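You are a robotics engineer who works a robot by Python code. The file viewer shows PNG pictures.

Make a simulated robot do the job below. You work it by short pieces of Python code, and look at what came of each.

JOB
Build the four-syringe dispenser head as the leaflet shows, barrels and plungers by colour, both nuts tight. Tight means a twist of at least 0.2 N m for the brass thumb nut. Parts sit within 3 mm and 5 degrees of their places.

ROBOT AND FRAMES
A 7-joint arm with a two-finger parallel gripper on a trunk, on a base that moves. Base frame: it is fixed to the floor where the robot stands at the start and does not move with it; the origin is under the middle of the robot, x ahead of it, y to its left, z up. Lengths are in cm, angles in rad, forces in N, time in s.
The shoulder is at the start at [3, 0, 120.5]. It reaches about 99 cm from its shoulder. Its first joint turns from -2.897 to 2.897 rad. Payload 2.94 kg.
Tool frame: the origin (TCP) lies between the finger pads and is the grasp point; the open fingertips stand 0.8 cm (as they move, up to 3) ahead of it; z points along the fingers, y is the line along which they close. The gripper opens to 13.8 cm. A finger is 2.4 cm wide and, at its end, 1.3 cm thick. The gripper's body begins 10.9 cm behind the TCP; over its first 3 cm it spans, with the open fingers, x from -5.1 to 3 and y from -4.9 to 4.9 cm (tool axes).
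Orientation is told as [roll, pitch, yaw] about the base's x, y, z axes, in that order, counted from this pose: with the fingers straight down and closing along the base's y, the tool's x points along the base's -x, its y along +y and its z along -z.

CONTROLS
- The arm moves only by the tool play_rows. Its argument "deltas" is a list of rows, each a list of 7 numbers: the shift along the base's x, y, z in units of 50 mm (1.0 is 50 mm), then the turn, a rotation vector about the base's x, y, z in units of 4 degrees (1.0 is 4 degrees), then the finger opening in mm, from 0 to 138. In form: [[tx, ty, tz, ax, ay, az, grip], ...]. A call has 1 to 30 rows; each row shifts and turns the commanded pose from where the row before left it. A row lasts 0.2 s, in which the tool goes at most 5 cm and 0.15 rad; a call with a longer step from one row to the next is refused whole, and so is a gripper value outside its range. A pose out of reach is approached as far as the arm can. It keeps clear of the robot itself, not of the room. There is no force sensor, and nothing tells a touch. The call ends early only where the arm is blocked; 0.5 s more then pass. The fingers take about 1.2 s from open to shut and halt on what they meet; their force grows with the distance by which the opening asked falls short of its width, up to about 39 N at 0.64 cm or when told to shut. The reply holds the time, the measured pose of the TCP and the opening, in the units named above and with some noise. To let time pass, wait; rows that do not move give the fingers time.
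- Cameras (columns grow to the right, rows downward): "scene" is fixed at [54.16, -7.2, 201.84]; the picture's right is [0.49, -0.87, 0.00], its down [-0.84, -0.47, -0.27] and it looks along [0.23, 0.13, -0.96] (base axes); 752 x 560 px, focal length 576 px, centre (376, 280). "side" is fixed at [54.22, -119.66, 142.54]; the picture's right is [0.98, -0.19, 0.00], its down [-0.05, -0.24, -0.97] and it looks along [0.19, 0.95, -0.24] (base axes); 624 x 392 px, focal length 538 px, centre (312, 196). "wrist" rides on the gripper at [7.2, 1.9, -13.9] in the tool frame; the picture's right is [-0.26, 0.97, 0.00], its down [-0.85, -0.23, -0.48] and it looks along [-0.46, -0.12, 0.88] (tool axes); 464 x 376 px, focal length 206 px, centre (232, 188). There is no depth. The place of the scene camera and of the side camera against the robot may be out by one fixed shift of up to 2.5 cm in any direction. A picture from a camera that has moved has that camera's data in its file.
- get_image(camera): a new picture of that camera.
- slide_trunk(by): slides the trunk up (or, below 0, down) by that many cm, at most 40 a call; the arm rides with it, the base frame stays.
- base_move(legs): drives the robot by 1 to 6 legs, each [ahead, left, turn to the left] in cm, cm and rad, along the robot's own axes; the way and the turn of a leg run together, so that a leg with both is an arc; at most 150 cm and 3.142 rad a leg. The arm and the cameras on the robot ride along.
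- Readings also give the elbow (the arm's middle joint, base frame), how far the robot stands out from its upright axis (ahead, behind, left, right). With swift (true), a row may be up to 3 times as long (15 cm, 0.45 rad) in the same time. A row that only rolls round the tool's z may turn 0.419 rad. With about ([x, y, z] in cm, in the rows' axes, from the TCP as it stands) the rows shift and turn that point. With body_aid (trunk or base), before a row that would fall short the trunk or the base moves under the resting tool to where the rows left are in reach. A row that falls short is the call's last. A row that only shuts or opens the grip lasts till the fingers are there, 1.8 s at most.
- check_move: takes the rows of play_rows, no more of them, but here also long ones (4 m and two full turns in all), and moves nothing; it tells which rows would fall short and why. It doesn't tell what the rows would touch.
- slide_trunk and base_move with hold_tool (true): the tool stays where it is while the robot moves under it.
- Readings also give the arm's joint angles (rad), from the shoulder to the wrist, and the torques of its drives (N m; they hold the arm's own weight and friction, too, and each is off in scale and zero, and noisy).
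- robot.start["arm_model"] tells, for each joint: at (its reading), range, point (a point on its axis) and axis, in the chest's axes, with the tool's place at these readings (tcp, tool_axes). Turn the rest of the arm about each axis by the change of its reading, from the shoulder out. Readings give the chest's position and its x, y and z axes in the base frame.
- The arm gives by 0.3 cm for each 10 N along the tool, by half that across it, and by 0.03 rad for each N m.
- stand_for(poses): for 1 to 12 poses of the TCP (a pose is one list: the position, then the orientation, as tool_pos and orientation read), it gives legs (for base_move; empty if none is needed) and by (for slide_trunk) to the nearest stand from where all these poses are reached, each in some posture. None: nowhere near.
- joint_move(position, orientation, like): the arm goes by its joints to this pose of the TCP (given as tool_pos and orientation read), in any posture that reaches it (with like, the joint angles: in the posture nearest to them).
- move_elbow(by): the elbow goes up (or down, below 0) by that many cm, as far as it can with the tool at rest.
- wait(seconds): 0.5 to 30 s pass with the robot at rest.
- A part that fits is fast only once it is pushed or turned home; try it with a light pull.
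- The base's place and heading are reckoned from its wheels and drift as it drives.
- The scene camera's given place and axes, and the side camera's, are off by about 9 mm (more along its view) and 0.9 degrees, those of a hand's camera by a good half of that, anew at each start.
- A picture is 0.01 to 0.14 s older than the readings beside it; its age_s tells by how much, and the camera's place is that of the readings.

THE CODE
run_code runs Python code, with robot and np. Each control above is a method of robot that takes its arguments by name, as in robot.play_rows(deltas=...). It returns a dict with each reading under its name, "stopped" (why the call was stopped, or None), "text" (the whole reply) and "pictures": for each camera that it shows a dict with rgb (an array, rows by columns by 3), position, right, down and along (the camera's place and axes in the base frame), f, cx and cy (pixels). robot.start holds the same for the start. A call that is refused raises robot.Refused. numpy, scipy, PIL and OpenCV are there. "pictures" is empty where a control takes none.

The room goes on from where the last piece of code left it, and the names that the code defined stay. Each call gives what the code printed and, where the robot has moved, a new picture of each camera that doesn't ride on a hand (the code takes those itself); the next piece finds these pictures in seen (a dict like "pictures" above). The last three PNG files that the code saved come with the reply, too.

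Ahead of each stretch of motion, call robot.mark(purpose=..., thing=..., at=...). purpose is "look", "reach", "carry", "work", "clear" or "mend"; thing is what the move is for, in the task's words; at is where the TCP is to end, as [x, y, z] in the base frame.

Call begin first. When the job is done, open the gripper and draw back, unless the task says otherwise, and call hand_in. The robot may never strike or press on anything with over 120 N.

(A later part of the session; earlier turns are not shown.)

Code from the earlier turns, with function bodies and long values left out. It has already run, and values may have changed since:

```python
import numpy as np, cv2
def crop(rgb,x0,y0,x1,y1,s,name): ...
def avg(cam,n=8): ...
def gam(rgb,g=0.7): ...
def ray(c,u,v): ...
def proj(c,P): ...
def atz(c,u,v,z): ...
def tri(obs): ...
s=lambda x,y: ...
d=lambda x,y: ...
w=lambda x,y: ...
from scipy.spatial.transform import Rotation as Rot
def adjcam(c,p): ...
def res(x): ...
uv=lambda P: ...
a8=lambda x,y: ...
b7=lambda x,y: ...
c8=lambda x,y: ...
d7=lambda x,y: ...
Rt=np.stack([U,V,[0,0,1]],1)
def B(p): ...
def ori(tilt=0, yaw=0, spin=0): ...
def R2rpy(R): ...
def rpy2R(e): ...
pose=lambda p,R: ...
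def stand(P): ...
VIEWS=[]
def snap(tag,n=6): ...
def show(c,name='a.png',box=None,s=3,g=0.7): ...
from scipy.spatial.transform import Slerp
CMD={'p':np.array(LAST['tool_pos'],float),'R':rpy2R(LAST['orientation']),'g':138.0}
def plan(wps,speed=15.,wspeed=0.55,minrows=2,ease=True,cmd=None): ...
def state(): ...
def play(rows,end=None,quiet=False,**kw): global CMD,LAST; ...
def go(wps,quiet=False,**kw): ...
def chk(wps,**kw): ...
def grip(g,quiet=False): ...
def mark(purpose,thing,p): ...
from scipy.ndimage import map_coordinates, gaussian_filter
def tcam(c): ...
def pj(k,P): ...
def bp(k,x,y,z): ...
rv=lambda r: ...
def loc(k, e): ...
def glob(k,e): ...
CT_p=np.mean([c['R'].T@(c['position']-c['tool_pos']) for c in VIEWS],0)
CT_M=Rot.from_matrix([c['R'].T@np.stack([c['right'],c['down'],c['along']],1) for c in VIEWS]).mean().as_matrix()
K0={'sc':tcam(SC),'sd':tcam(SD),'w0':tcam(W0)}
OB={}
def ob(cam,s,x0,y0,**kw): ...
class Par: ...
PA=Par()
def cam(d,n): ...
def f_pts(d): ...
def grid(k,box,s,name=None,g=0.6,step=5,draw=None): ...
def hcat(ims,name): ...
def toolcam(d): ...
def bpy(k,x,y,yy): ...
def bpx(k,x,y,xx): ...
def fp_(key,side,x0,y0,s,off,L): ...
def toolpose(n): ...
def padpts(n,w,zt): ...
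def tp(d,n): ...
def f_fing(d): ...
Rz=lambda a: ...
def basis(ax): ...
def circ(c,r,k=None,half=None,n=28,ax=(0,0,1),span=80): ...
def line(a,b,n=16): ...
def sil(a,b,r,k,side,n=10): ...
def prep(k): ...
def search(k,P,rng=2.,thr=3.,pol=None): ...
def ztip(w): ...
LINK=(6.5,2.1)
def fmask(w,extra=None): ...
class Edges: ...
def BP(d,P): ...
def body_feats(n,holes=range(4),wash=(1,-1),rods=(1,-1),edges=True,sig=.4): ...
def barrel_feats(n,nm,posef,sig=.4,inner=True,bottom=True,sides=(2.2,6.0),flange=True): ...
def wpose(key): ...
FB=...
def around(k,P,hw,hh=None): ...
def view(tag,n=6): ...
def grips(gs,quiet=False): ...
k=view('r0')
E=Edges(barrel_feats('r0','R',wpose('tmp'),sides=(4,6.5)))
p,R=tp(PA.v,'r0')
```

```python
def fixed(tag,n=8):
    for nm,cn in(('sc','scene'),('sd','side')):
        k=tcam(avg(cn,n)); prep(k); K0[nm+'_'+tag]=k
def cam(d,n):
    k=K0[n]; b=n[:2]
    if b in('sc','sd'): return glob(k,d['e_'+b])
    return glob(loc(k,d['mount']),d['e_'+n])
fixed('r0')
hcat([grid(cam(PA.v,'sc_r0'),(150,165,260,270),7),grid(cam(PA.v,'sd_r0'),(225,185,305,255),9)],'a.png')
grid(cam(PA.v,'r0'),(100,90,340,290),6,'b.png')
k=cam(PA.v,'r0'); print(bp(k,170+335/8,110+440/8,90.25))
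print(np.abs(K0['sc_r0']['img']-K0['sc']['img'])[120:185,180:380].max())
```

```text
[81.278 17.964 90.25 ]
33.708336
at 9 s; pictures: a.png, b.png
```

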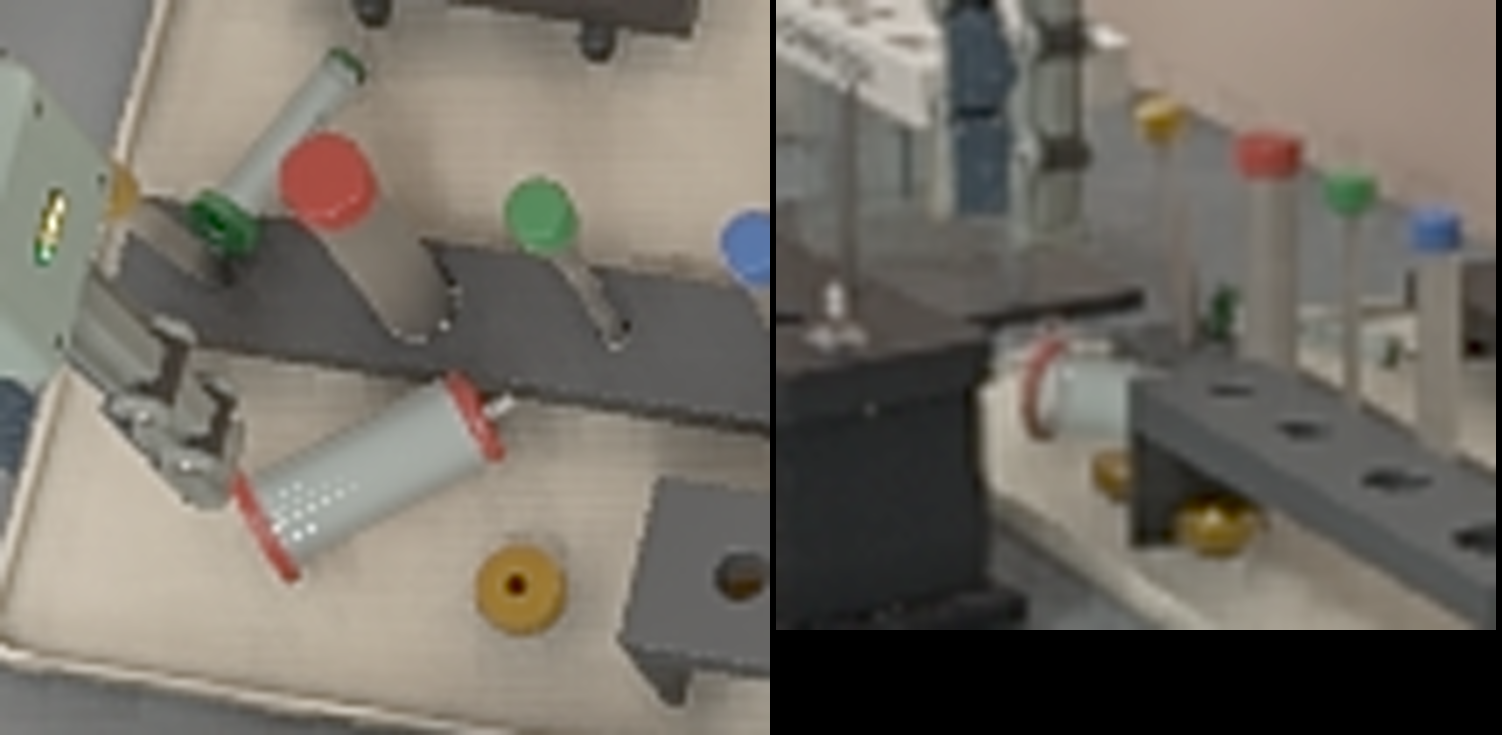

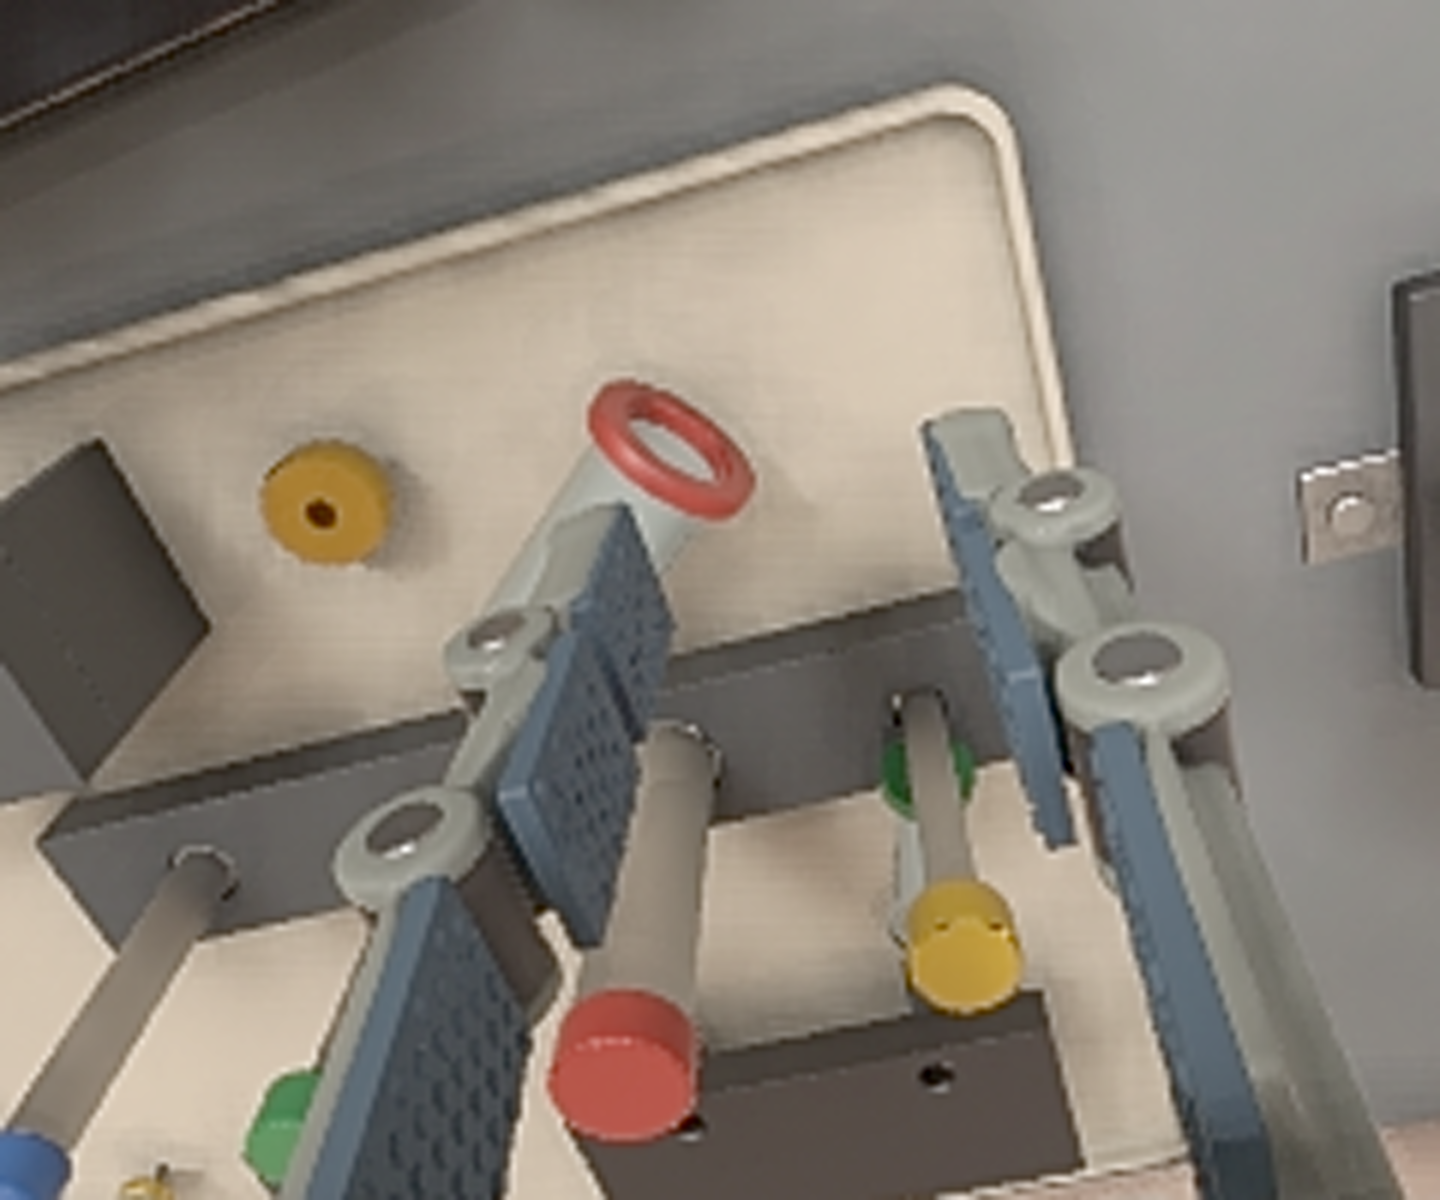

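```python
def lpose(key):  # x,y,z, heading of flange->tip, dip below horizontal
    def f(d):
        a=d[key]; return a[:3],-np.array([np.cos(a[3])*np.cos(a[4]),np.sin(a[3])*np.cos(a[4]),-np.sin(a[4])])
    return f
k=cam(PA.v,'sc_r0'); a=bp(k,150+262/7,165+530/7,90.25); b=bp(k,150+478/7,165+415/7,89.8); print(a,b,np.linalg.norm(a-b))
PA.add('lyR',np.r_[81.2,17.95,90.25,np.arctan2((b-a)[1],(b-a)[0]),0.065],[1,1,1,.2,.01])
def ly_feats(n,nm,posef,sides=(1.2,6.3),sig=.4,inner=False,bottom=True,flange=True):
    F=[]; D=lambda d:d['dim'+nm]
    def at(d,h): c,ax=posef(d); return c-ax*h
    ax=lambda d:posef(d)[1]
    def top_vis(d,k): return (k['p']-at(d,0))@ax(d)>0
    if flange:
        F.append((n,lambda d,k:circ(at(d,0),D(d)[0]-.03,k,'far' if top_vis(d,k) else 'near',30,ax(d),80),sig))
        F.append((n,lambda d,k:circ(at(d,d['bl'][0]),D(d)[0]-.03,k,'near',30,ax(d),80),sig))
    if bottom: F.append((n,lambda d,k:circ(at(d,d['bl'][1]),D(d)[2],k,'near' if (k['p']-at(d,7))@ax(d)>0 else 'far',20,ax(d),75),sig*1.3))
    if sides:
        for s_ in(1,-1): F.append((n,lambda d,k,s_=s_:sil(at(d,sides[0]),at(d,sides[1]),D(d)[2],k,s_,16),sig))
    return F
PA.prior['dimR']=(PA.v['dimR'].copy(),np.array([.01,.01,.05]))
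E=Edges(ly_feats('r0','R',lpose('lyR'),sides=(1.5,6.5),bottom=False)+ly_feats('sc_r0','R',lpose('lyR'))+ly_feats('sd_r0','R',lpose('lyR'),sides=(1,3),bottom=False))
E.fit(PA,['lyR','dimR'])
hcat([E.draw(PA.v,n,around(cam(PA.v,n),PA.v['lyR'][:3]+[2,-2,0],hw),sc_) for n,hw,sc_ in(('r0',36,8),('sc_r0',26,11),('sd_r0',16,12))],'a.png')
PA.add('dimG',[1.05,.4,.62],.15); PA.add('lyG',[89.9,21.25,91.4,-0.25,0.28],[.5,.5,.5,.1,.1])
E=Edges(ly_feats('sc','G',lpose('lyG'))+ly_feats('sd','G',lpose('lyG'),sides=None,bottom=False)+ly_feats('r0','G',lpose('lyG'),sides=None,bottom=False)+ly_feats('v2','G',lpose('lyG'),sides=None,bottom=True)+ly_feats('w0','G',lpose('lyG'),sides=(1.5,6),flange=False))
E.fit(PA,['lyG','dimG'])
hcat([E.draw(PA.v,n,around(cam(PA.v,n),PA.v['lyG'][:3]+[3,-1,-1],hw,26),sc_) for n,hw,sc_ in(('v2',14,12),('sc',20,12),('sd',16,12),('w0',12,12))],'b.png')
```

```text
[81.129 18.085 90.25 ] [85.744 12.887 89.8  ] 6.9664476714449215
edges 171 median |r|/sig 0.69
   lyR [81.158 18.16  90.166 -0.862  0.077] +- [0.016 0.012 0.026 0.006 0.006]
   dimR [1.855 1.139 1.481] +- [0.009 0.01  0.012]
edges 152 median |r|/sig 0.73
   lyG [89.895 21.297 91.247 -0.233  0.257] +- [0.021 0.016 0.035 0.006 0.007]
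   dimG [1.034 0.4   0.481] +- [0.013 0.15  0.016]
at 9 s; pictures: a.png, b.png
```

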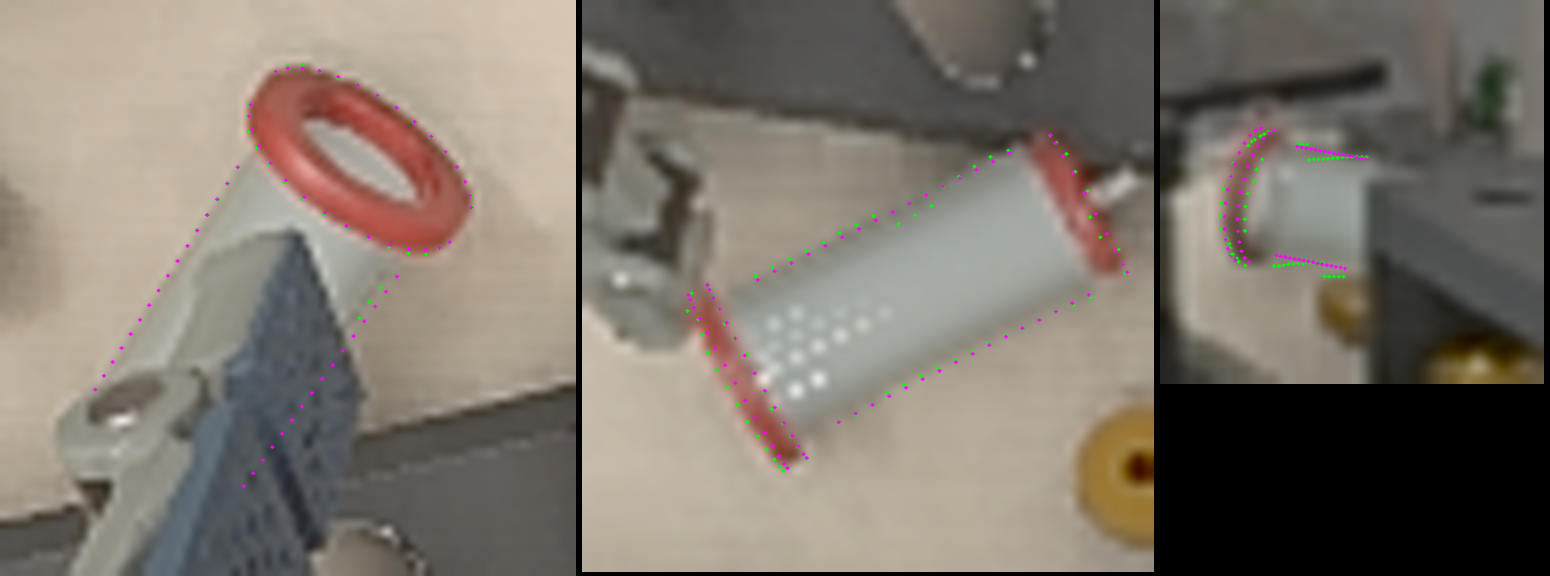

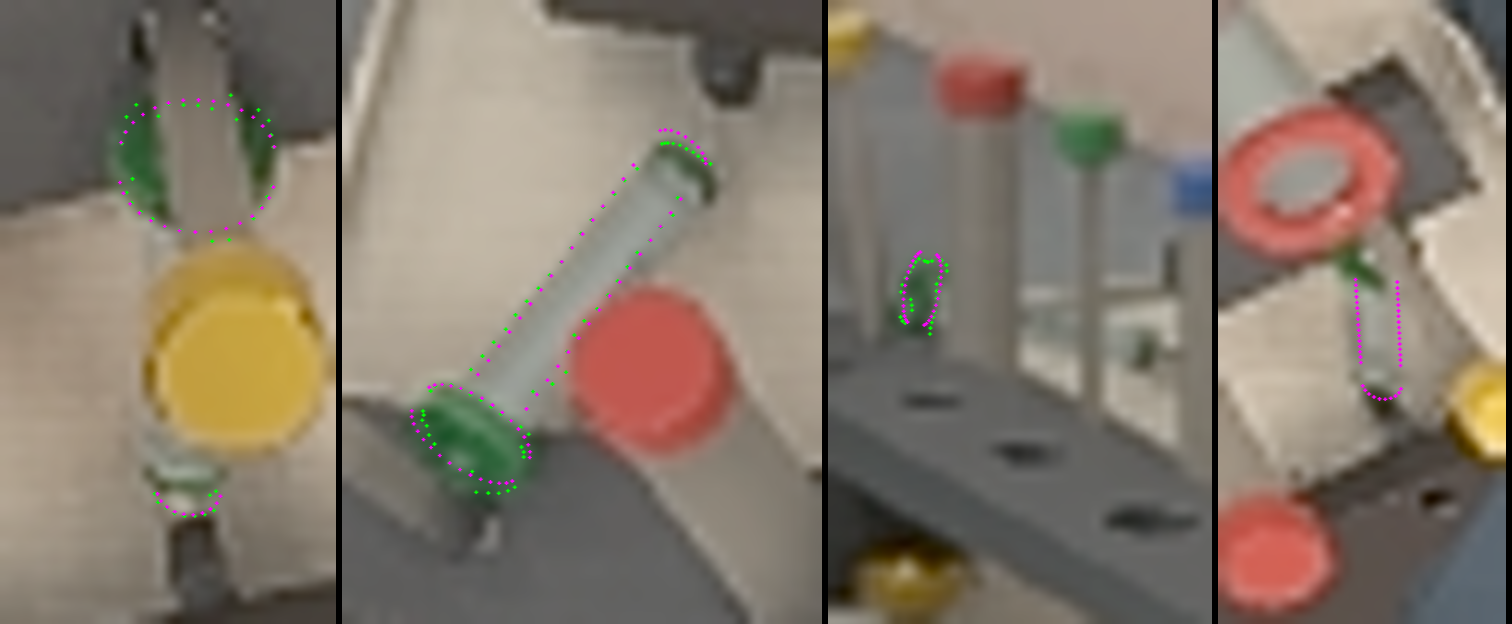

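```python
k=cam(PA.v,'v2');k1=cam(PA.v,'v1');ksc=cam(PA.v,'sc')
def tri2(obs):
    A=np.zeros((3,3));b=np.zeros(3)
    for n,x,y in obs:
        k=cam(PA.v,n); d_=k['M']@np.array([(x-k['cx'])/k['f'],(y-k['cy'])/k['f'],1]);d_/=np.linalg.norm(d_); M=np.eye(3)-np.outer(d_,d_);A+=M;b+=M@k['p']
    P=np.linalg.solve(A,b); return P,[float(np.linalg.norm(pj(cam(PA.v,n),P)-[x,y]).round(1)) for n,x,y in obs]
print('cell',tri2([('v2',1070/3,461/3),('v1',952/3,660/3),('sc',117.5,163)]),tri2([('v2',1071/3,667/3),('v1',977/3,770/3)]))
print('wall',bp(k,215/3,915/3,88),bp(k,1000/3,768/3,88),bp(k1,1000/3,805/3,88),bp(ksc,400,151,88))
print('tray',bp(k,760/3,300/3,88.8),bp(k,875/3,780/3,88.8),bp(k,275/3,895/3,88.8))
kr=cam(PA.v,'r0')
print('leg',bp(kr,100+100/6,90+440/6,88.33),bp(kr,100+208/6,90+627/6,88.33),'prack',bp(kr,100+78/6,90+797/6,88.33),bp(kr,100+40/6,90+848/6,90.3),bp(kr,100+115/6,90+950/6,90.3))
print('bridge',tri2([('v2',342/3,492/3),('sc',230+62/7,115+985/7)]),tri2([('v2',397/3,591/3),('sc',230+100/7,115+830/7)]))
print('shelf',tri2([('sc',416,233),('sd',353,240)]),'leaflet',tri2([('sc',467.5,78),('sd',416.5,132)]),tri2([('sc',437,230),('sd',365.5,240)]))
```

```text
cell (array([92.269, 37.44 , 88.457]), [25.4, 6.0, 17.9]) (array([94.014, 34.293, 96.93 ]), [2.2, 1.5])
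wall [108.983 -27.792  88.   ] [109.713  33.956  88.   ] [109.858  38.94   88.   ] [109.096 -21.337  88.   ]
tray [76.483 25.005 88.8  ] [107.585  25.554  88.8  ] [107.173 -20.451  88.8  ]
leg [78.417  5.703 88.33 ] [83.278  5.689 88.33 ] prack [86.895  0.094 88.33 ] [86.916  0.184 90.3  ] [90.348  0.204 90.3  ]
bridge (array([78.468,  5.888, 94.121]), [1.3, 0.8]) (array([83.246,  5.83 , 94.228]), [0.2, 0.1])
shelf (array([ 87.218, -27.316,  98.186]), [0.5, 0.3]) leaflet (array([103.051, -31.177, 125.145]), [0.1, 0.1]) (array([ 88.175, -31.138,  99.096]), [0.0, 0.0])
at 9 s; pictures: none, as the robot has not moved
```

```python
print(bp(cam(PA.v,'v2'),1070/3,461/3,97),bp(cam(PA.v,'v2'),950/3,382/3,88.8))
def boxpts(x,y,z,st=.4):
    ax=[np.linspace(a,b,max(2,int(abs(b-a)/st)+1)) for a,b in(x,y,z)]
    g=np.stack(np.meshgrid(*ax,indexing='ij'),-1); m=np.zeros(g.shape[:3],bool); m[[0,-1]]=1;m[:,[0,-1]]=1;m[:,:,[0,-1]]=1; return g[m]
_HC={}
def handpts(w):
    w=round(w,1)
    if w in _HC: return _HC[w]
    zt=ztip(w); L={}
    for sy,nm in((1,'f+'),(-1,'f-')):
        a=[boxpts((-1.2,1.2),(w/2,w/2+1.3),(zt-1.2,zt),.3),boxpts((-1.2,1.2),(w/2,w/2+1.6),(zt-2.8,zt-1.2),.3),boxpts((-1.45,1.45),(w/2+.4,w/2+2.3),(zt-4.5,zt-2.8)),boxpts((-1.2,1.2),(w/2,w/2+2),(zt-7,zt-2.8)),boxpts((-1.5,1.5),(w/2+.4,w/2+2.7),(zt-8.8,zt-6.8))]
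        for t in np.linspace(0,1,8): 
            y=(1-t)*w/2+t*1.; z=(1-t)*(zt-8.5)+t*(-10.9); a.append(boxpts((-1.2,1.2),(y,y+2.6),(z,z+.01),.6))
        L[nm]=np.vstack(a)*[1,sy,1]
    L['palm']=np.vstack([boxpts((-3,3),(-4.9,4.9),(-17.8,-10.9),.8),boxpts((-5.1,-3),(-2.5,2.5),(-15.5,-11.3),.7)])
    L['cam']=boxpts((3,10.4),(.3,4.4),(-17.8,-13.6),.7)
    t=np.linspace(0,2*np.pi,20); L['wrist']=np.array([[4.4*np.cos(a),4.4*np.sin(a),z] for a in t for z in np.arange(-32,-17.8,1.5)])
    _HC[w]=L; return L
def Box(lo,hi,org=(0,0,0),yaw=0):
    lo=np.array(lo,float);hi=np.array(hi,float);R=Rz(yaw);org=np.array(org,float)
    def f(P):
        q=np.abs((P-org)@R-(lo+hi)/2)-(hi-lo)/2; return np.linalg.norm(np.maximum(q,0),axis=1)+np.minimum(q.max(1),0)
    return f
def Cyl(a,b,r):
    a=np.array(a,float);b=np.array(b,float);L=np.linalg.norm(b-a);ax=(b-a)/L
    def f(P):
        h=(P-a)@ax; rad=np.linalg.norm(P-a-np.outer(h,ax),axis=1); q=np.c_[rad-r,np.abs(h-L/2)-L/2]; return np.linalg.norm(np.maximum(q,0),axis=1)+np.minimum(q.max(1),0)
    return f
FL=88.33
OBS={'floor':lambda P:np.where((P[:,0]>76.4)&(P[:,0]<107.7)&(P[:,1]>-20.6)&(P[:,1]<25.6),P[:,2]-FL,P[:,2]-88.0),'wall':lambda P:109.0-P[:,0],
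'rimF':Box((76.3,-20.5,88),(77,25.5,88.9)),'rimL':Box((76.3,24.8,88),(107.6,25.7,88.9)),'rimB':Box((106.8,-20.5,88),(107.7,25.5,88.9)),
'bridge':Box((78.4,-17.9,92.9),(83.3,5.85,94.25)),'legL':Box((78.4,5.1,88),(83.3,5.85,94)),'legR':Box((78.4,-17.9,88),(83.3,-17.1,94)),
'prack':Box((86.8,0,88),(90.7,24.2,90.4)),'pusher':Box((98.6,9.2,88),(104.4,22.7,91.2)),'cell':Box((81,31,88),(96,52,98)),
'shelf':Box((87,-75,88),(109,-27,98.5)),'leaf':Box((88,-80,98),(109,-30.5,126)),
'rail1':Box((98.7,-.9,88),(104.8,-.2,89.9)),'rail2':Box((98.7,-13.8,88),(104.8,-13.1,89.9)),
'plY':Cyl((88.8,21.5,90),(87.65,21.59,99),.85),'plR':Cyl((88.85,15.41,90),(88.85,15.41,99),1.12),'plG':Cyl((88.81,9.41,90),(88.81,9.41,99),.85),'plB':Cyl((88.82,3.41,90),(88.82,3.41,99),.85),
'barY':Cyl((100.2,-4.9,88),(100.2,-4.9,96.5),1.2),'barB':Cyl((105.03,2.72,88),(105.03,2.72,96.5),1.4),'nut1':Cyl((80.76,10.48,88),(80.76,10.48,89.9),1.15)}
def setbody():
    d=PA.v;b=d['body']
    OBS['body']=Box((-2.6,-10.8,-10),(4.85,10.8,0),b[:3],b[3]);OBS['base']=Box((-4.3,-11.6,-10),(5.8,11.6,-8.7),b[:3],b[3])
    for sy,n in((1,'L'),(-1,'R')):
        OBS['rod'+n]=Cyl(BP(d,[3.62,sy*3.4,0]),BP(d,[3.62,sy*3.4,7]),.4);OBS['stud'+n]=Cyl(BP(d,[0,sy*9.18,0]),BP(d,[0,sy*9.18,1.9]),.3)
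setbody()
def clear(p,R,w,held=None,skip=()):
    out={}
    L=dict(handpts(w)); 
    if held is not None: L['held']=held
    for pn,Pp in L.items():
        W=Pp@R.T+p
        for n,f in OBS.items():
            if n in skip: continue
            dd=f(W).min()
            if dd<out.get(n,(9e9,))[0]: out[n]=(dd,pn)
    return out
def clr(wps,held=None,skip=(),lim=1.5,cmd=None,**kw):
    cmd=cmd or CMD; rows,end=plan(wps,cmd=cmd,**kw); p=cmd['p'].copy();R=cmd['R'].copy();g=cmd['g'];best={}
    for i,r in enumerate(rows):
        for j in(1,2):
            p=p+np.array(r[:3])*2.5; R=rv(np.array(r[3:6])*np.radians(2))@R
            for n,(dd,pn) in clear(Rt.T@p,Rt.T@R,(g+(r[6]-g)*j/2)/10,held,skip).items():
                if dd<best.get(n,(9e9,))[0]: best[n]=(round(float(dd),2),pn,i)
        g=r[6]
    print(len(rows),'rows; near:',sorted([(v,n) for n,v in best.items() if v[0]<lim])); return end
def cylpts(a,b,r,st=.4):
    a=np.array(a,float);b=np.array(b,float);return np.vstack([circ(a+(b-a)*t,r,n=14,ax=b-a) for t in np.linspace(0,1,int(np.linalg.norm(b-a)/st)+2)])
def barrelpts(c,ax,nm):
    D=PA.v['dim'+nm]; return np.vstack([cylpts(c,c-.4*ax,D[0]),cylpts(c,c-7.1*ax,D[2]),cylpts(c-7*ax,c-8.15*ax,.25)])
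PA.v['dimR']=np.array([1.845,1.14,1.40]);PA.v['dimG']=np.array([1.04,.38,.6]);PA.v['dimY']=np.array([1.19,.53,.76]);PA.v['dimB']=np.array([1.40,.72,.96])
TR=lambda R:Rt.T@R
c,ax=lpose('lyR')(PA.v); Rg=ori(26,np.degrees(PA.v['lyR'][3])); zt_=TR(Rg)[:,2]
Gp=c-2.8*ax; pg=Gp-(2.9-.8)*zt_; print(pg)
wp=[(pg-4.5*zt_+[0,0,.5],Rg,40),(pg,Rg,39,7)]
e=clr(wp,speed=10); chk(wp,speed=10)
e['g']=28
hc=TR(Rg).T@(c-pg); hax=TR(Rg).T@ax; print(hc,hax); HP=barrelpts(hc,hax,'R')
Rf=ori(60,50,180); hole=BP(PA.v,[0,PA.v['hy'][1],0]); pf=hole+[0,0,8.15+1.2]-TR(Rf)@hc; print(pf,TR(Rf)@hax)
sl=Slerp([0,1],Rot.from_matrix([Rg,Rf])); print(np.degrees(Rot.from_matrix(Rf@Rg.T).magnitude()))
wp2=[(pg+[-.5,0,8],Rg,28),([74,16,114],sl(.5).as_matrix(),28),(pf+[0,0,5],Rf,28),(pf,Rf,28)]
clr(wp2,held=HP,cmd=e); chk(wp+wp2)
```

```text
[83.986 34.03  97.   ] [82.452 32.796 88.8  ]
[82.376 16.739 91.84 ]
15 rows; near: [((0.37, 'f+', 14), 'floor'), ((0.42, 'f+', 14), 'prack'), ((1.3, 'f-', 14), 'nut1')]
15 every row is in reach
[2.415 0.    0.684] [ 0.863  0.    -0.506]
[ 64.895  12.465 105.35 ] [-0.004 -0.005  1.   ]
112.19733403008435
25 rows; near: [((0.02, 'held', 0), 'prack'), ((0.45, 'held', 0), 'floor'), ((1.2, 'held', 24), 'body')]
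19 every row is in reach
at 9 s; pictures: scene, side
```

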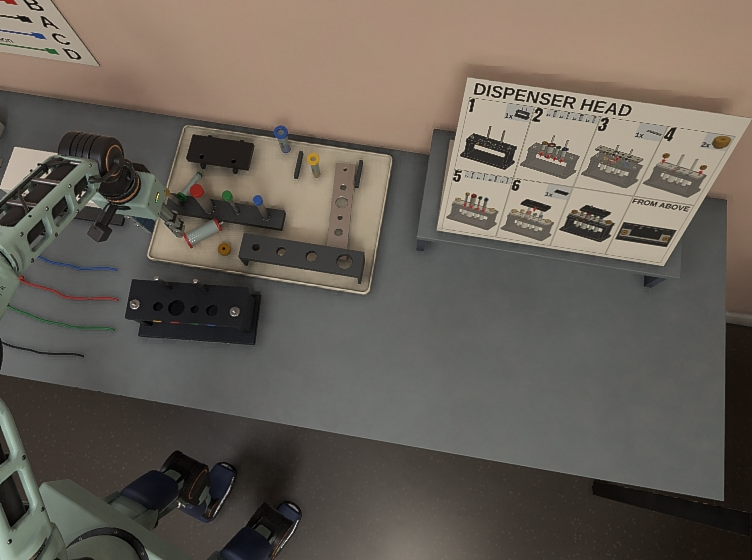

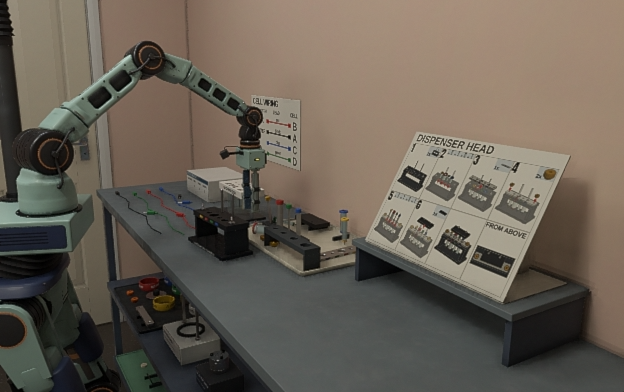

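```python
_plan0=plan
def plan(wps,cmd=None,**kw):
    cmd=cmd or CMD; rows,end=_plan0(wps,cmd=cmd,**kw); g=np.array([r[6] for r in rows]); cur=cmd['g']
    # opening changes only in steps of 3.5 mm or more
    for i in range(len(g)):
        j=i
        while j+1<len(g) and abs(g[j+1]-g[j])>1e-9 and np.sign(g[j+1]-g[j])==np.sign(g[i]-cur): j+=1
        tgt=g[j]
        if abs(g[i]-cur)>=3.5 or (j==i and abs(g[i]-cur)>1e-6): cur=tgt if abs(tgt-g[i])<3.5 else g[i]
        rows[i][6]=float(cur)
        if cur==tgt: g[i:j+1]=tgt
    return rows,end
print([round(r[6],1) for r in plan(wp,speed=10)[0]])
mark('mend','red barrel',pg)
go([(pg-3.5*zt_+[0,0,.5],Rg,40)],speed=10)
k=view('r1'); 
PA.add('tmp',PA.v['lyR'],[.3,.3,.1,.05,.01]); E=Edges(ly_feats('r1','R',lpose('tmp'),sides=(1.2,6.5),bottom=False)); E.fit(PA,['tmp']); print(PA.v['lyR'])
E.draw(PA.v,'r1',(130,90,350,290),6,'a.png')
```

```text
[46.0, 46.0, 46.0, 46.0, 46.0, 46.0, 39.0, 39.0, 39.0, 39.0, 39.0, 39.0, 39.0, 39.0, 39.0]
t 11.6 tcp [81.289 17.795 95.39 ] cmd [81.378 17.904 95.485] rot err deg [ 0.168 -0.127 -0.023] grip 3.95 stopped None
  q [-1.164, 0.946, -0.763, 1.63, 0.321, 0.571, 0.963] tau [0.02, -18.73, -5.98, -6.13, -0.5, -0.46, -0.19] chest [14.04, 18.14, 120.62] elbow [ 44.708  31.757 139.76 ]
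r1 tcp(cam) [81.445 17.809 95.433] minus cmd [ 0.068 -0.095 -0.053] rot [ 0.035 -0.209  0.028]
edges 62 median |r|/sig 0.57
   tmp [81.215 18.15  90.444 -0.869  0.07 ] +- [0.027 0.041 0.05  0.004 0.007]
[81.158 18.16  90.166 -0.862  0.077]
at 12 s; pictures: scene, side, a.png
```

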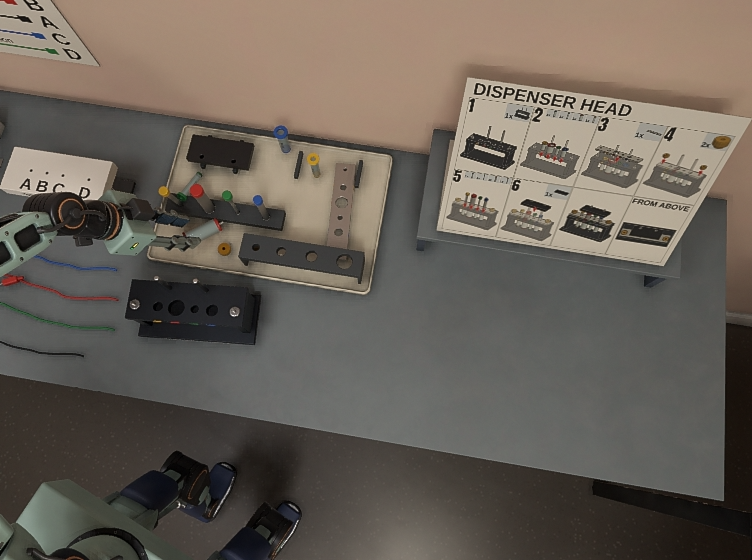

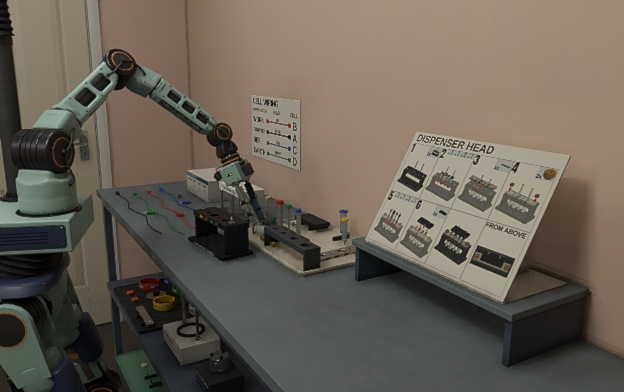

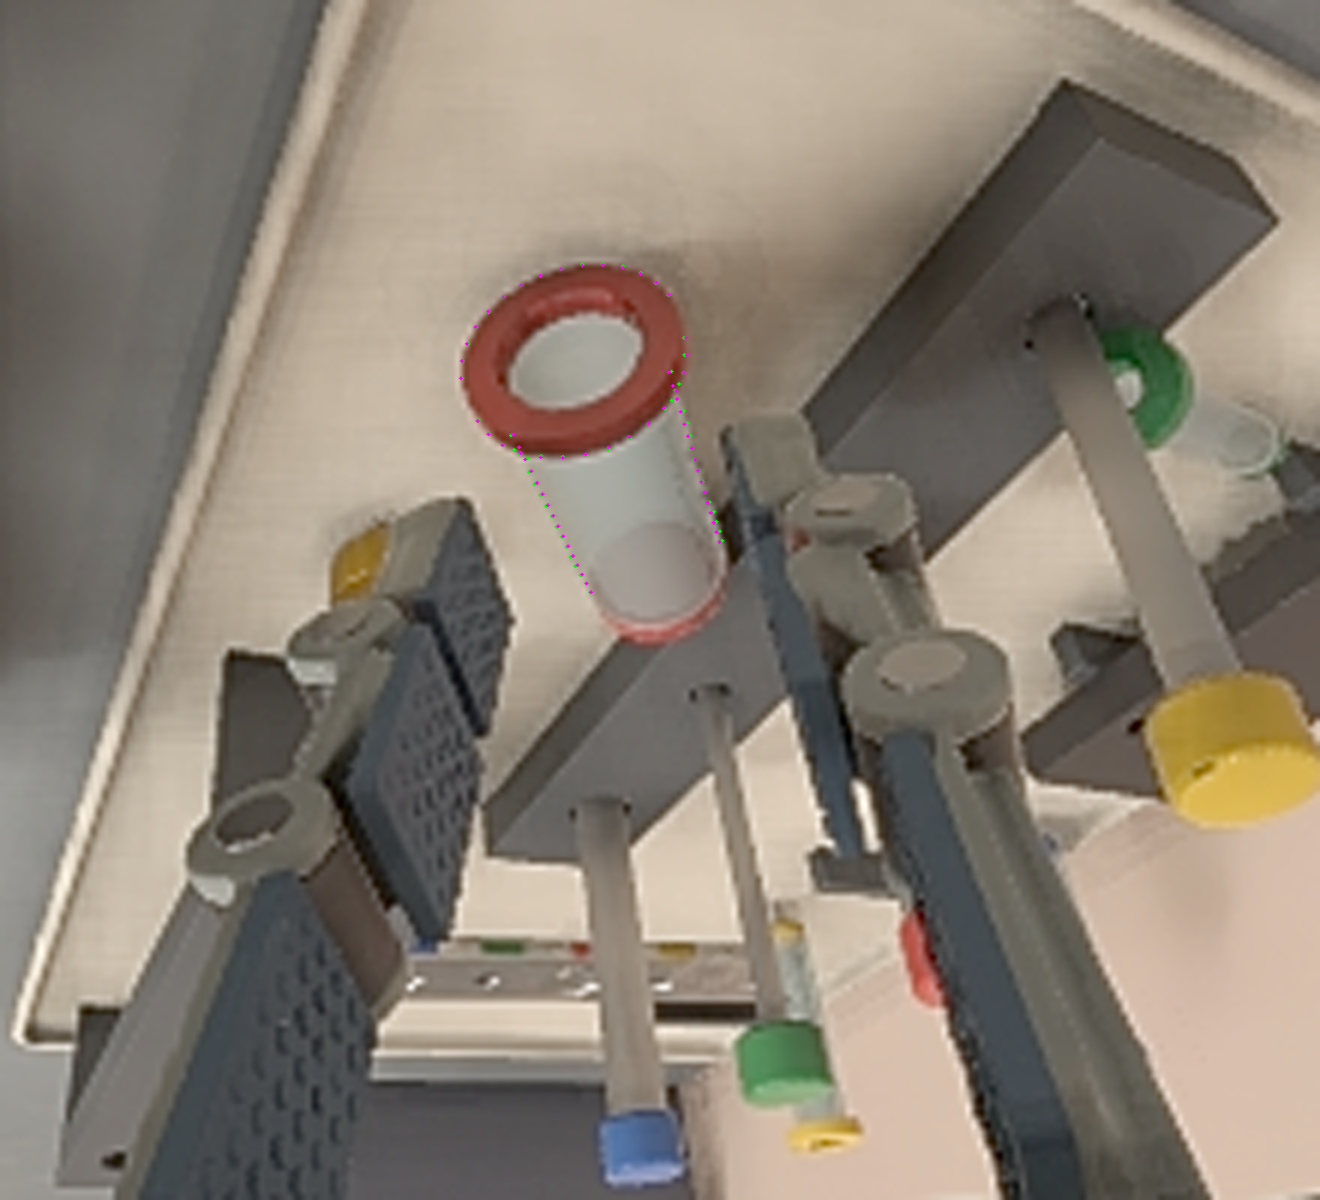

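```python
for c in VIEWS: print(c['tag'],c['R'].T@(c['position']-c['tool_pos']))
PA.add('ct',np.zeros(6),[.15,.15,.2,.002,.002,.002])
def toolcam(d):
    k=loc(dict(p=CT_p,M=CT_M,f=205.5,cx=232.,cy=188.),d['mount']); Rr=rv(d['ct'][3:]); k['p']=Rr@k['p']+d['ct'][:3]; k['M']=Rr@k['M']; return k
def tp(d,n):
    k=cam(d,n); kt=toolcam(d); R=k['M']@kt['M'].T; return k['p']-R@kt['p'],R
PA.add('phd',[1.0],.2)
for nm,key,r,rs in[('Y','yelP',.85,.45),('R','redP',1.12,1.08),('G','grnP',.85,.3),('B','bluP',.85,.62)]:
    PA.add('pl'+nm,np.r_[PA.v[key],-.12 if nm=='Y' else 0,0],[.5,.5,.5,.05,.05]); PA.add('pd'+nm,[r,rs],.1)
def plunger_feats(n,nm,posef,sig=.4,stem=(2.2,7.5),head=True):
    F=[];D=lambda d:d['pd'+nm]
    def at(d,h): c,ax=posef(d); return c-ax*h
    ax=lambda d:posef(d)[1]
    if head:
        F.append((n,lambda d,k:circ(at(d,0),D(d)[0],k,'far',24,ax(d),80),sig))
        F.append((n,lambda d,k:circ(at(d,d['phd'][0]),D(d)[0],k,'near',24,ax(d),80),sig))
    if stem:
        for s_ in(1,-1): F.append((n,lambda d,k,s_=s_:sil(at(d,stem[0]),at(d,stem[1]),D(d)[1],k,s_,10),sig*1.3))
    return F
PA.add('prk',[86.9,90.45,0.15,24.1,90.35,0],[.3,.3,.3,.3,.3,.02]); PA.add('floor',88.35,.4)
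def rack_feats(n,sig=.4):
    def Q(d,i,j,z):
        a=d['prk']; v=a[2+j]; return [a[i]-a[5]*(v-12),v,z]
    F=[(n,lambda d,k:line(Q(d,1,0,d['prk'][4]),Q(d,1,1,d['prk'][4]),30),sig),(n,lambda d,k:line(Q(d,0,0,d['prk'][4]),Q(d,0,1,d['prk'][4]),30),sig*1.5),(n,lambda d,k:line(Q(d,0,0,d['floor'][0]),Q(d,0,1,d['floor'][0]),30),sig)]
    return F
PA.add('nut1p',PA.v['nut1'],.5);PA.add('nutd',[1.15,1.3,.3],.3)
def nut_feats(n,cf,sig=.4,hole=True):
    F=[(n,lambda d,k:circ(cf(d),d['nutd'][0],k,'far',28),sig),(n,lambda d,k:circ(cf(d)-[0,0,d['nutd'][1]],d['nutd'][0],k,'near',28),sig)]
    if hole: F.append((n,lambda d,k:circ(cf(d),d['nutd'][2],n=12),sig))
    return F
FG=sum([body_feats(n,wash=()) for n in('sc','w0','v0','v1','v2')],[])
for n in('sc','v0','v1','v2','r0','r1'):
    for nm in 'YRGB':
        if (n,nm) in(('r1','R'),): continue
        FG+=plunger_feats(n,nm,wpose('pl'+nm))
    FG+=rack_feats(n)
for n in('sc','w0','v0','v2','r0'): FG+=nut_feats(n,lambda d:d['nut1p'],hole=n in('sc','v2','r0'))
FG+=sum([barrel_feats(n,'R',wpose('barR'),inner=True,sides=None) for n in('sc','w0','v0','v1','v2')],[])
FG+=ly_feats('r0','R',lpose('lyR'),sides=(1.5,6.5),bottom=False)+ly_feats('sc_r0','R',lpose('lyR'),sides=None)+ly_feats('r1','R',lpose('lyR'),sides=(1.5,6.5),bottom=True)
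EG=Edges(FG)
objs=['body','hy','hr','rod','top','phd','prk','floor','nut1p','nutd','barR','lyR','bl','dimR']+['pl'+n for n in 'YRGB']+['pd'+n for n in 'YRGB']
PA.prior['dimR']=(PA.v['dimR'].copy(),np.array([.05,.05,.05]))
import time;t0=time.time()
EG.fit(PA,['phd','prk','floor','nut1p','nutd']+['pl'+n for n in 'YRGB']+['pd'+n for n in 'YRGB'],rngs=(2.5,),pr=False)
CAMP=['mount','ct','e_sc','e_sd','e_w0']+['e_'+c['tag'] for c in VIEWS]
EG.fit(PA,objs+CAMP+['hw','lv','zt_o','zt_m','ly','toe','hw2','th']+list(OB),rngs=(1.5,),extra=lambda d:np.r_[f_pts(d)*.7,f_fing(d)])
for n in CAMP: print(n,PA.v[n])
print(time.time()-t0,toolcam(PA.v)['p'])
EG.draw(PA.v,'r1',(130,90,360,290),6,'a.png');EG.draw(PA.v,'r0',(100,130,300,300),7,'b.png')
```

```text
v0 [  7.152   2.026 -14.084]
v1 [  7.06    2.048 -14.111]
v2 [  7.126   1.932 -14.139]
r0 [  7.196   1.976 -14.034]
r1 [  7.051   2.123 -14.09 ]
edges 2557 median |r|/sig 0.37
   body [66.129 12.024 97.741  0.091] +- [0.062 0.074 0.117 0.002]
   hy [ 5.104  1.689 -1.704 -4.899] +- [0.016 0.012 0.012 0.015]
   hr [0.871 1.5   0.719 1.068] +- [0.008 0.007 0.006 0.007]
   rod [3.629 3.404 7.    0.396] +- [0.012 0.012 0.3   0.005]
   top [-2.589  4.839 10.787] +- [0.014 0.01  0.019]
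   phd [1.053] +- [0.02]
   prk [86.758 90.759  0.151 24.099 90.188  0.001] +- [0.063 0.067 0.3   0.3   0.117 0.002]
   floor [88.73] +- [0.12]
   nut1p [80.734 10.366 90.017] +- [0.059 0.076 0.12 ]
   nutd [1.242 1.042 0.293] +- [0.013 0.055 0.011]
   barR [81.122 20.466 96.613 -0.003  0.   ] +- [0.057 0.072 0.117 0.004 0.004]
   lyR [81.09  18.111 90.157 -0.875  0.071] +- [0.056 0.075 0.12  0.004 0.006]
   bl [0.469 7.175] +- [0.022 0.036]
   dimR [1.834 1.155 1.452] +- [0.008 0.015 0.009]
   plY [87.585 21.499 99.163 -0.119  0.016] +- [0.056 0.075 0.112 0.005 0.003]
   plR [88.784 15.317 99.218 -0.003  0.002] +- [0.063 0.078 0.114 0.007 0.004]
   plG [88.784  9.303 99.199 -0.003  0.002] +- [0.067 0.082 0.118 0.007 0.007]
   plB [88.84   3.272 99.127  0.008 -0.01 ] +- [0.064 0.083 0.112 0.005 0.006]
   pdY [0.869 0.46 ] +- [0.009 0.007]
   pdR [1.219 1.092] +- [0.011 0.013]
   pdG [0.859 0.307] +- [0.015 0.016]
   pdB [0.861 0.66 ] +- [0.011 0.01 ]
   mount [-0.035 -0.62  -1.029  0.002 -0.008  0.009] +- [0.074 0.083 0.104 0.001 0.001 0.002]
   ct [-0.038  0.103 -0.012 -0.    -0.     0.   ] +- [0.067 0.07  0.125 0.002 0.002 0.002]
   hw [1.137] +- [0.017]
   lv [3.24  3.985 7.248] +- [0.055 0.057 0.053]
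   zt_o [0.8] +- [0.049]
   zt_m [2.912] +- [0.059]
   ly [0.025 0.12  0.104 0.132] +- [0.031 0.044 0.052 0.081]
   toe [0.013 0.018] +- [0.012 0.011]
   hw2 [1.128] +- [0.015]
   th [1.129] +- [0.077]
   rodL [ 69.39   15.704 104.717] +- [0.066 0.083 0.134]
   rodR [ 70.045   8.947 104.65 ] +- [0.093 0.099 0.154]
   studL [65.117 21.254 99.57 ] +- [0.095 0.099 0.201]
   studR [66.902  2.866 99.556] +- [0.098 0.13  0.174]
   redB [81.086 20.468 96.395] +- [0.091 0.085 0.166]
   blueB [105.038   2.621  96.289] +- [0.152 0.141 0.196]
   yelB [100.203  -5.033  96.414] +- [0.121 0.127 0.146]
   yelP [87.61  21.464 98.98 ] +- [0.113 0.09  0.163]
   redP [88.805 15.283 98.941] +- [0.105 0.092 0.151]
   grnP [88.766  9.286 98.806] +- [0.113 0.103 0.155]
   bluP [88.773  3.274 98.896] +- [0.098 0.106 0.14 ]
   nut1 [80.715 10.343 89.909] +- [0.099 0.102 0.202]
   holeR [65.968 13.768 97.684] +- [0.087 0.093 0.162]
   holeB [66.542  7.153 97.737] +- [0.072 0.092 0.135]
   holeY [65.632 17.113 97.783] +- [0.086 0.09  0.166]
   holeG [66.273 10.331 97.699] +- [0.07  0.088 0.137]
   rack4 [ 80.645 -14.714  94.3  ] +- [0.117 0.127 0.157]
   rack1 [80.741  2.782 94.314] +- [0.088 0.104 0.149]
   plateR [ 94.848 -11.299  89.1  ] +- [0.12  0.131 0.155]
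   phL [99.414 19.238 91.234] +- [0.178 0.108 0.22 ]
   phR [99.488 12.458 91.164] +- [0.163 0.116 0.218]
   rack2 [80.729 -2.223 94.318] +- [0.092 0.119 0.156]
   rack3 [80.727 -8.263 94.279] +- [0.096 0.128 0.151]
mount [-0.035 -0.62  -1.029  0.002 -0.008  0.009]
ct [-0.038  0.103 -0.012 -0.    -0.     0.   ]
e_sc [ 1.06  -1.311 -1.181  0.004  0.005  0.001]
e_sd [-0.186 -2.087 -1.543  0.001 -0.012 -0.004]
e_w0 [-0.167 -0.413  0.011  0.     0.     0.001]
e_v0 [-0.004 -0.024  0.004 -0.001 -0.    -0.001]
e_v1 [-0.01   0.01  -0.09   0.001  0.001  0.001]
e_v2 [ 0.009 -0.031  0.072 -0.     0.001 -0.   ]
e_r0 [ 0.009  0.031  0.001  0.001 -0.001  0.   ]
e_r1 [-0.004  0.022 -0.002 -0.     0.    -0.001]
137.30720400810242 [  8.085   2.34  -14.732]
at 12 s; pictures: a.png, b.png
```

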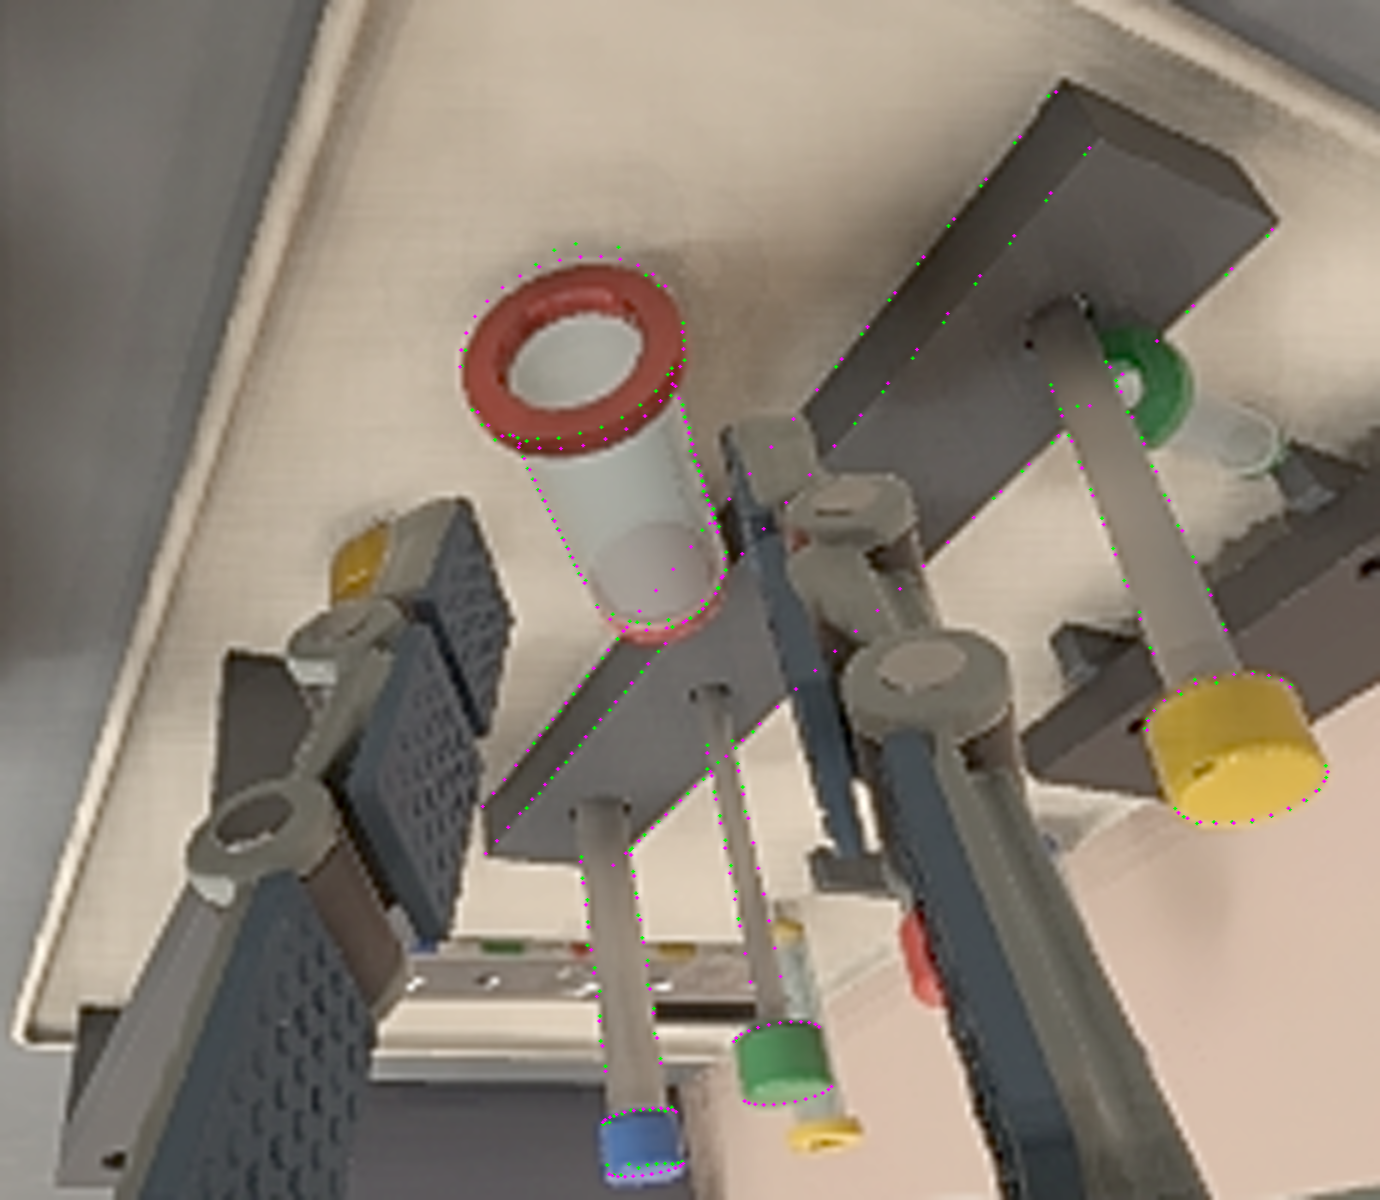

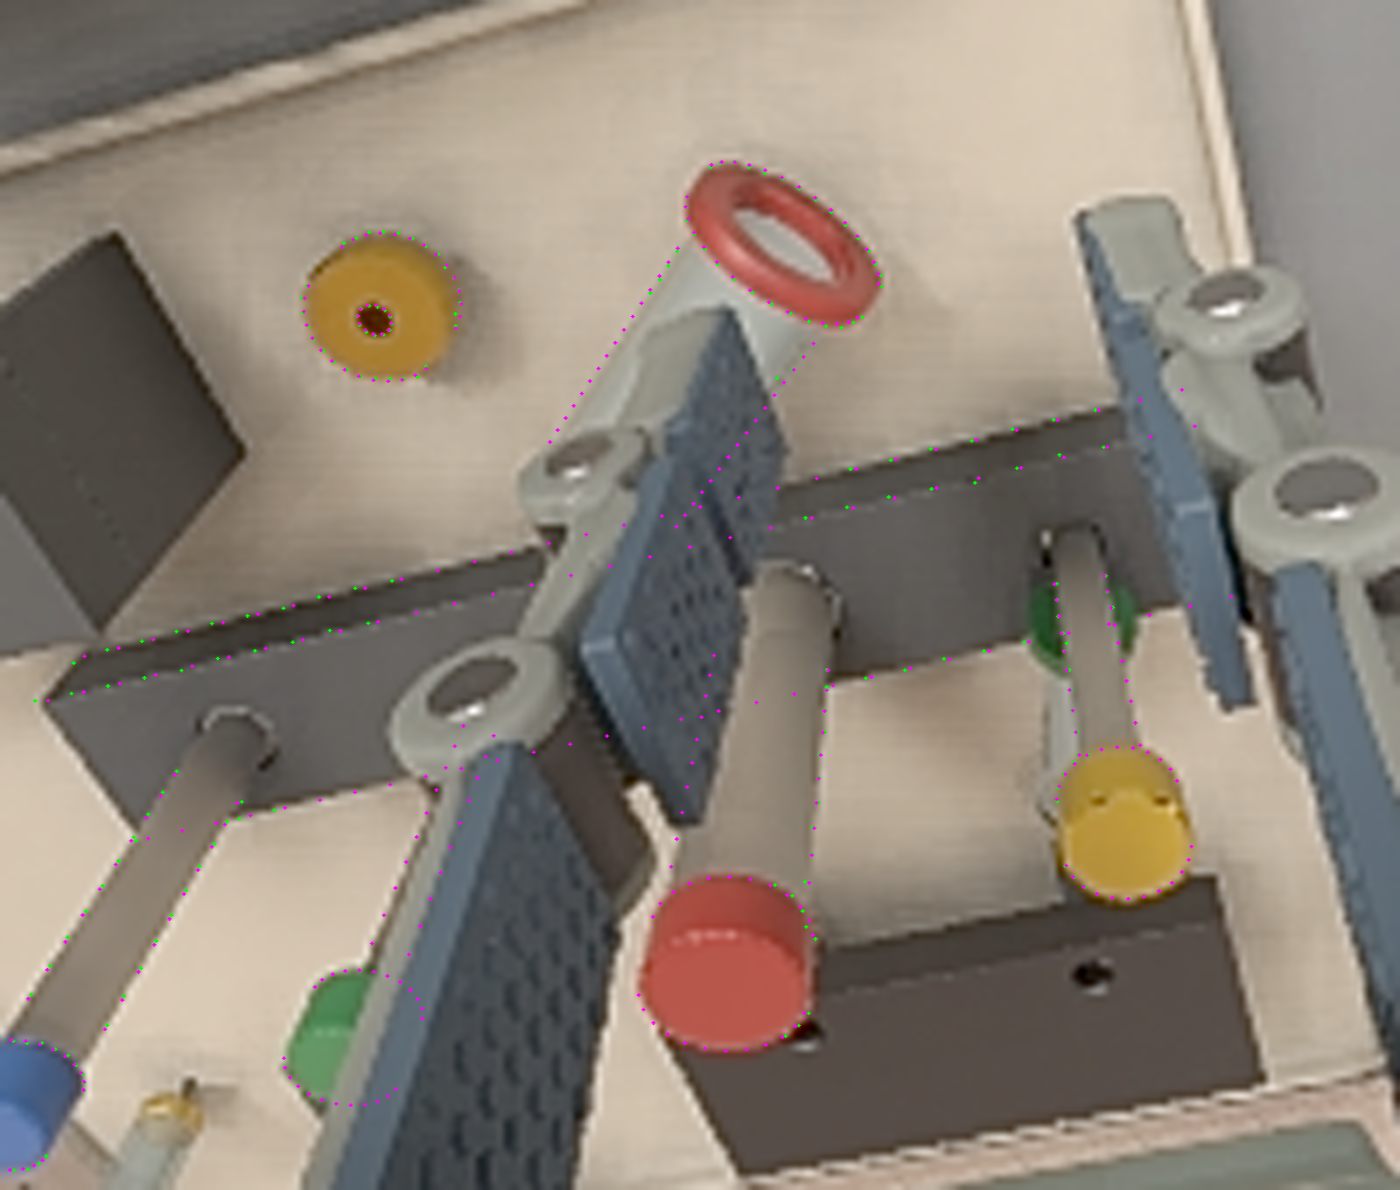

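```python
FL=88.68; setbody(); OBS['prack']=Box((86.75,0,88),(90.76,24.2,90.25))
PA.v['bl']=np.array([.42,7.1]); PA.v['dimR']=np.array([1.84,1.15,1.41])
PA.add('lyR',[81.15,18.05,90.5,-.869,.066],[.3,.3,.1,.05,.01])
E=Edges(ly_feats('r1','R',lpose('lyR'),sides=(1.2,6.5),bottom=True)+ly_feats('r0','R',lpose('lyR'),sides=None,bottom=False)+ly_feats('sc_r0','R',lpose('lyR'),sides=None)); E.fit(PA,['lyR'])
hcat([E.draw(PA.v,n,around(cam(PA.v,n),PA.v['lyR'][:3]+[2,-2,0],hw),sc_) for n,hw,sc_ in(('r1',40,7),('r0',36,7),('sc_r0',26,9))],'b.png')
c,ax=lpose('lyR')(PA.v); Rg=ori(26,np.degrees(PA.v['lyR'][3])); zt_=TR(Rg)[:,2]
Gp=c-2.8*ax; pg=Gp-(2.9-.75)*zt_; print(pg)
wp=[(pg,Rg,40)]; clr(wp,speed=6); print(tp(PA.v,'r1')[0]-uv(CMD['p']))
```

```text
edges 142 median |r|/sig 0.59
   lyR [81.09  18.123 90.385 -0.872  0.078] +- [0.01  0.011 0.018 0.003 0.004]
[82.28  16.707 92.1  ]
6 rows; near: [((0.28, 'f+', 5), 'floor'), ((0.43, 'f+', 5), 'prack'), ((1.21, 'f-', 5), 'nut1')]
[-0.044 -0.126 -0.081]
at 12 s; pictures: b.png
```

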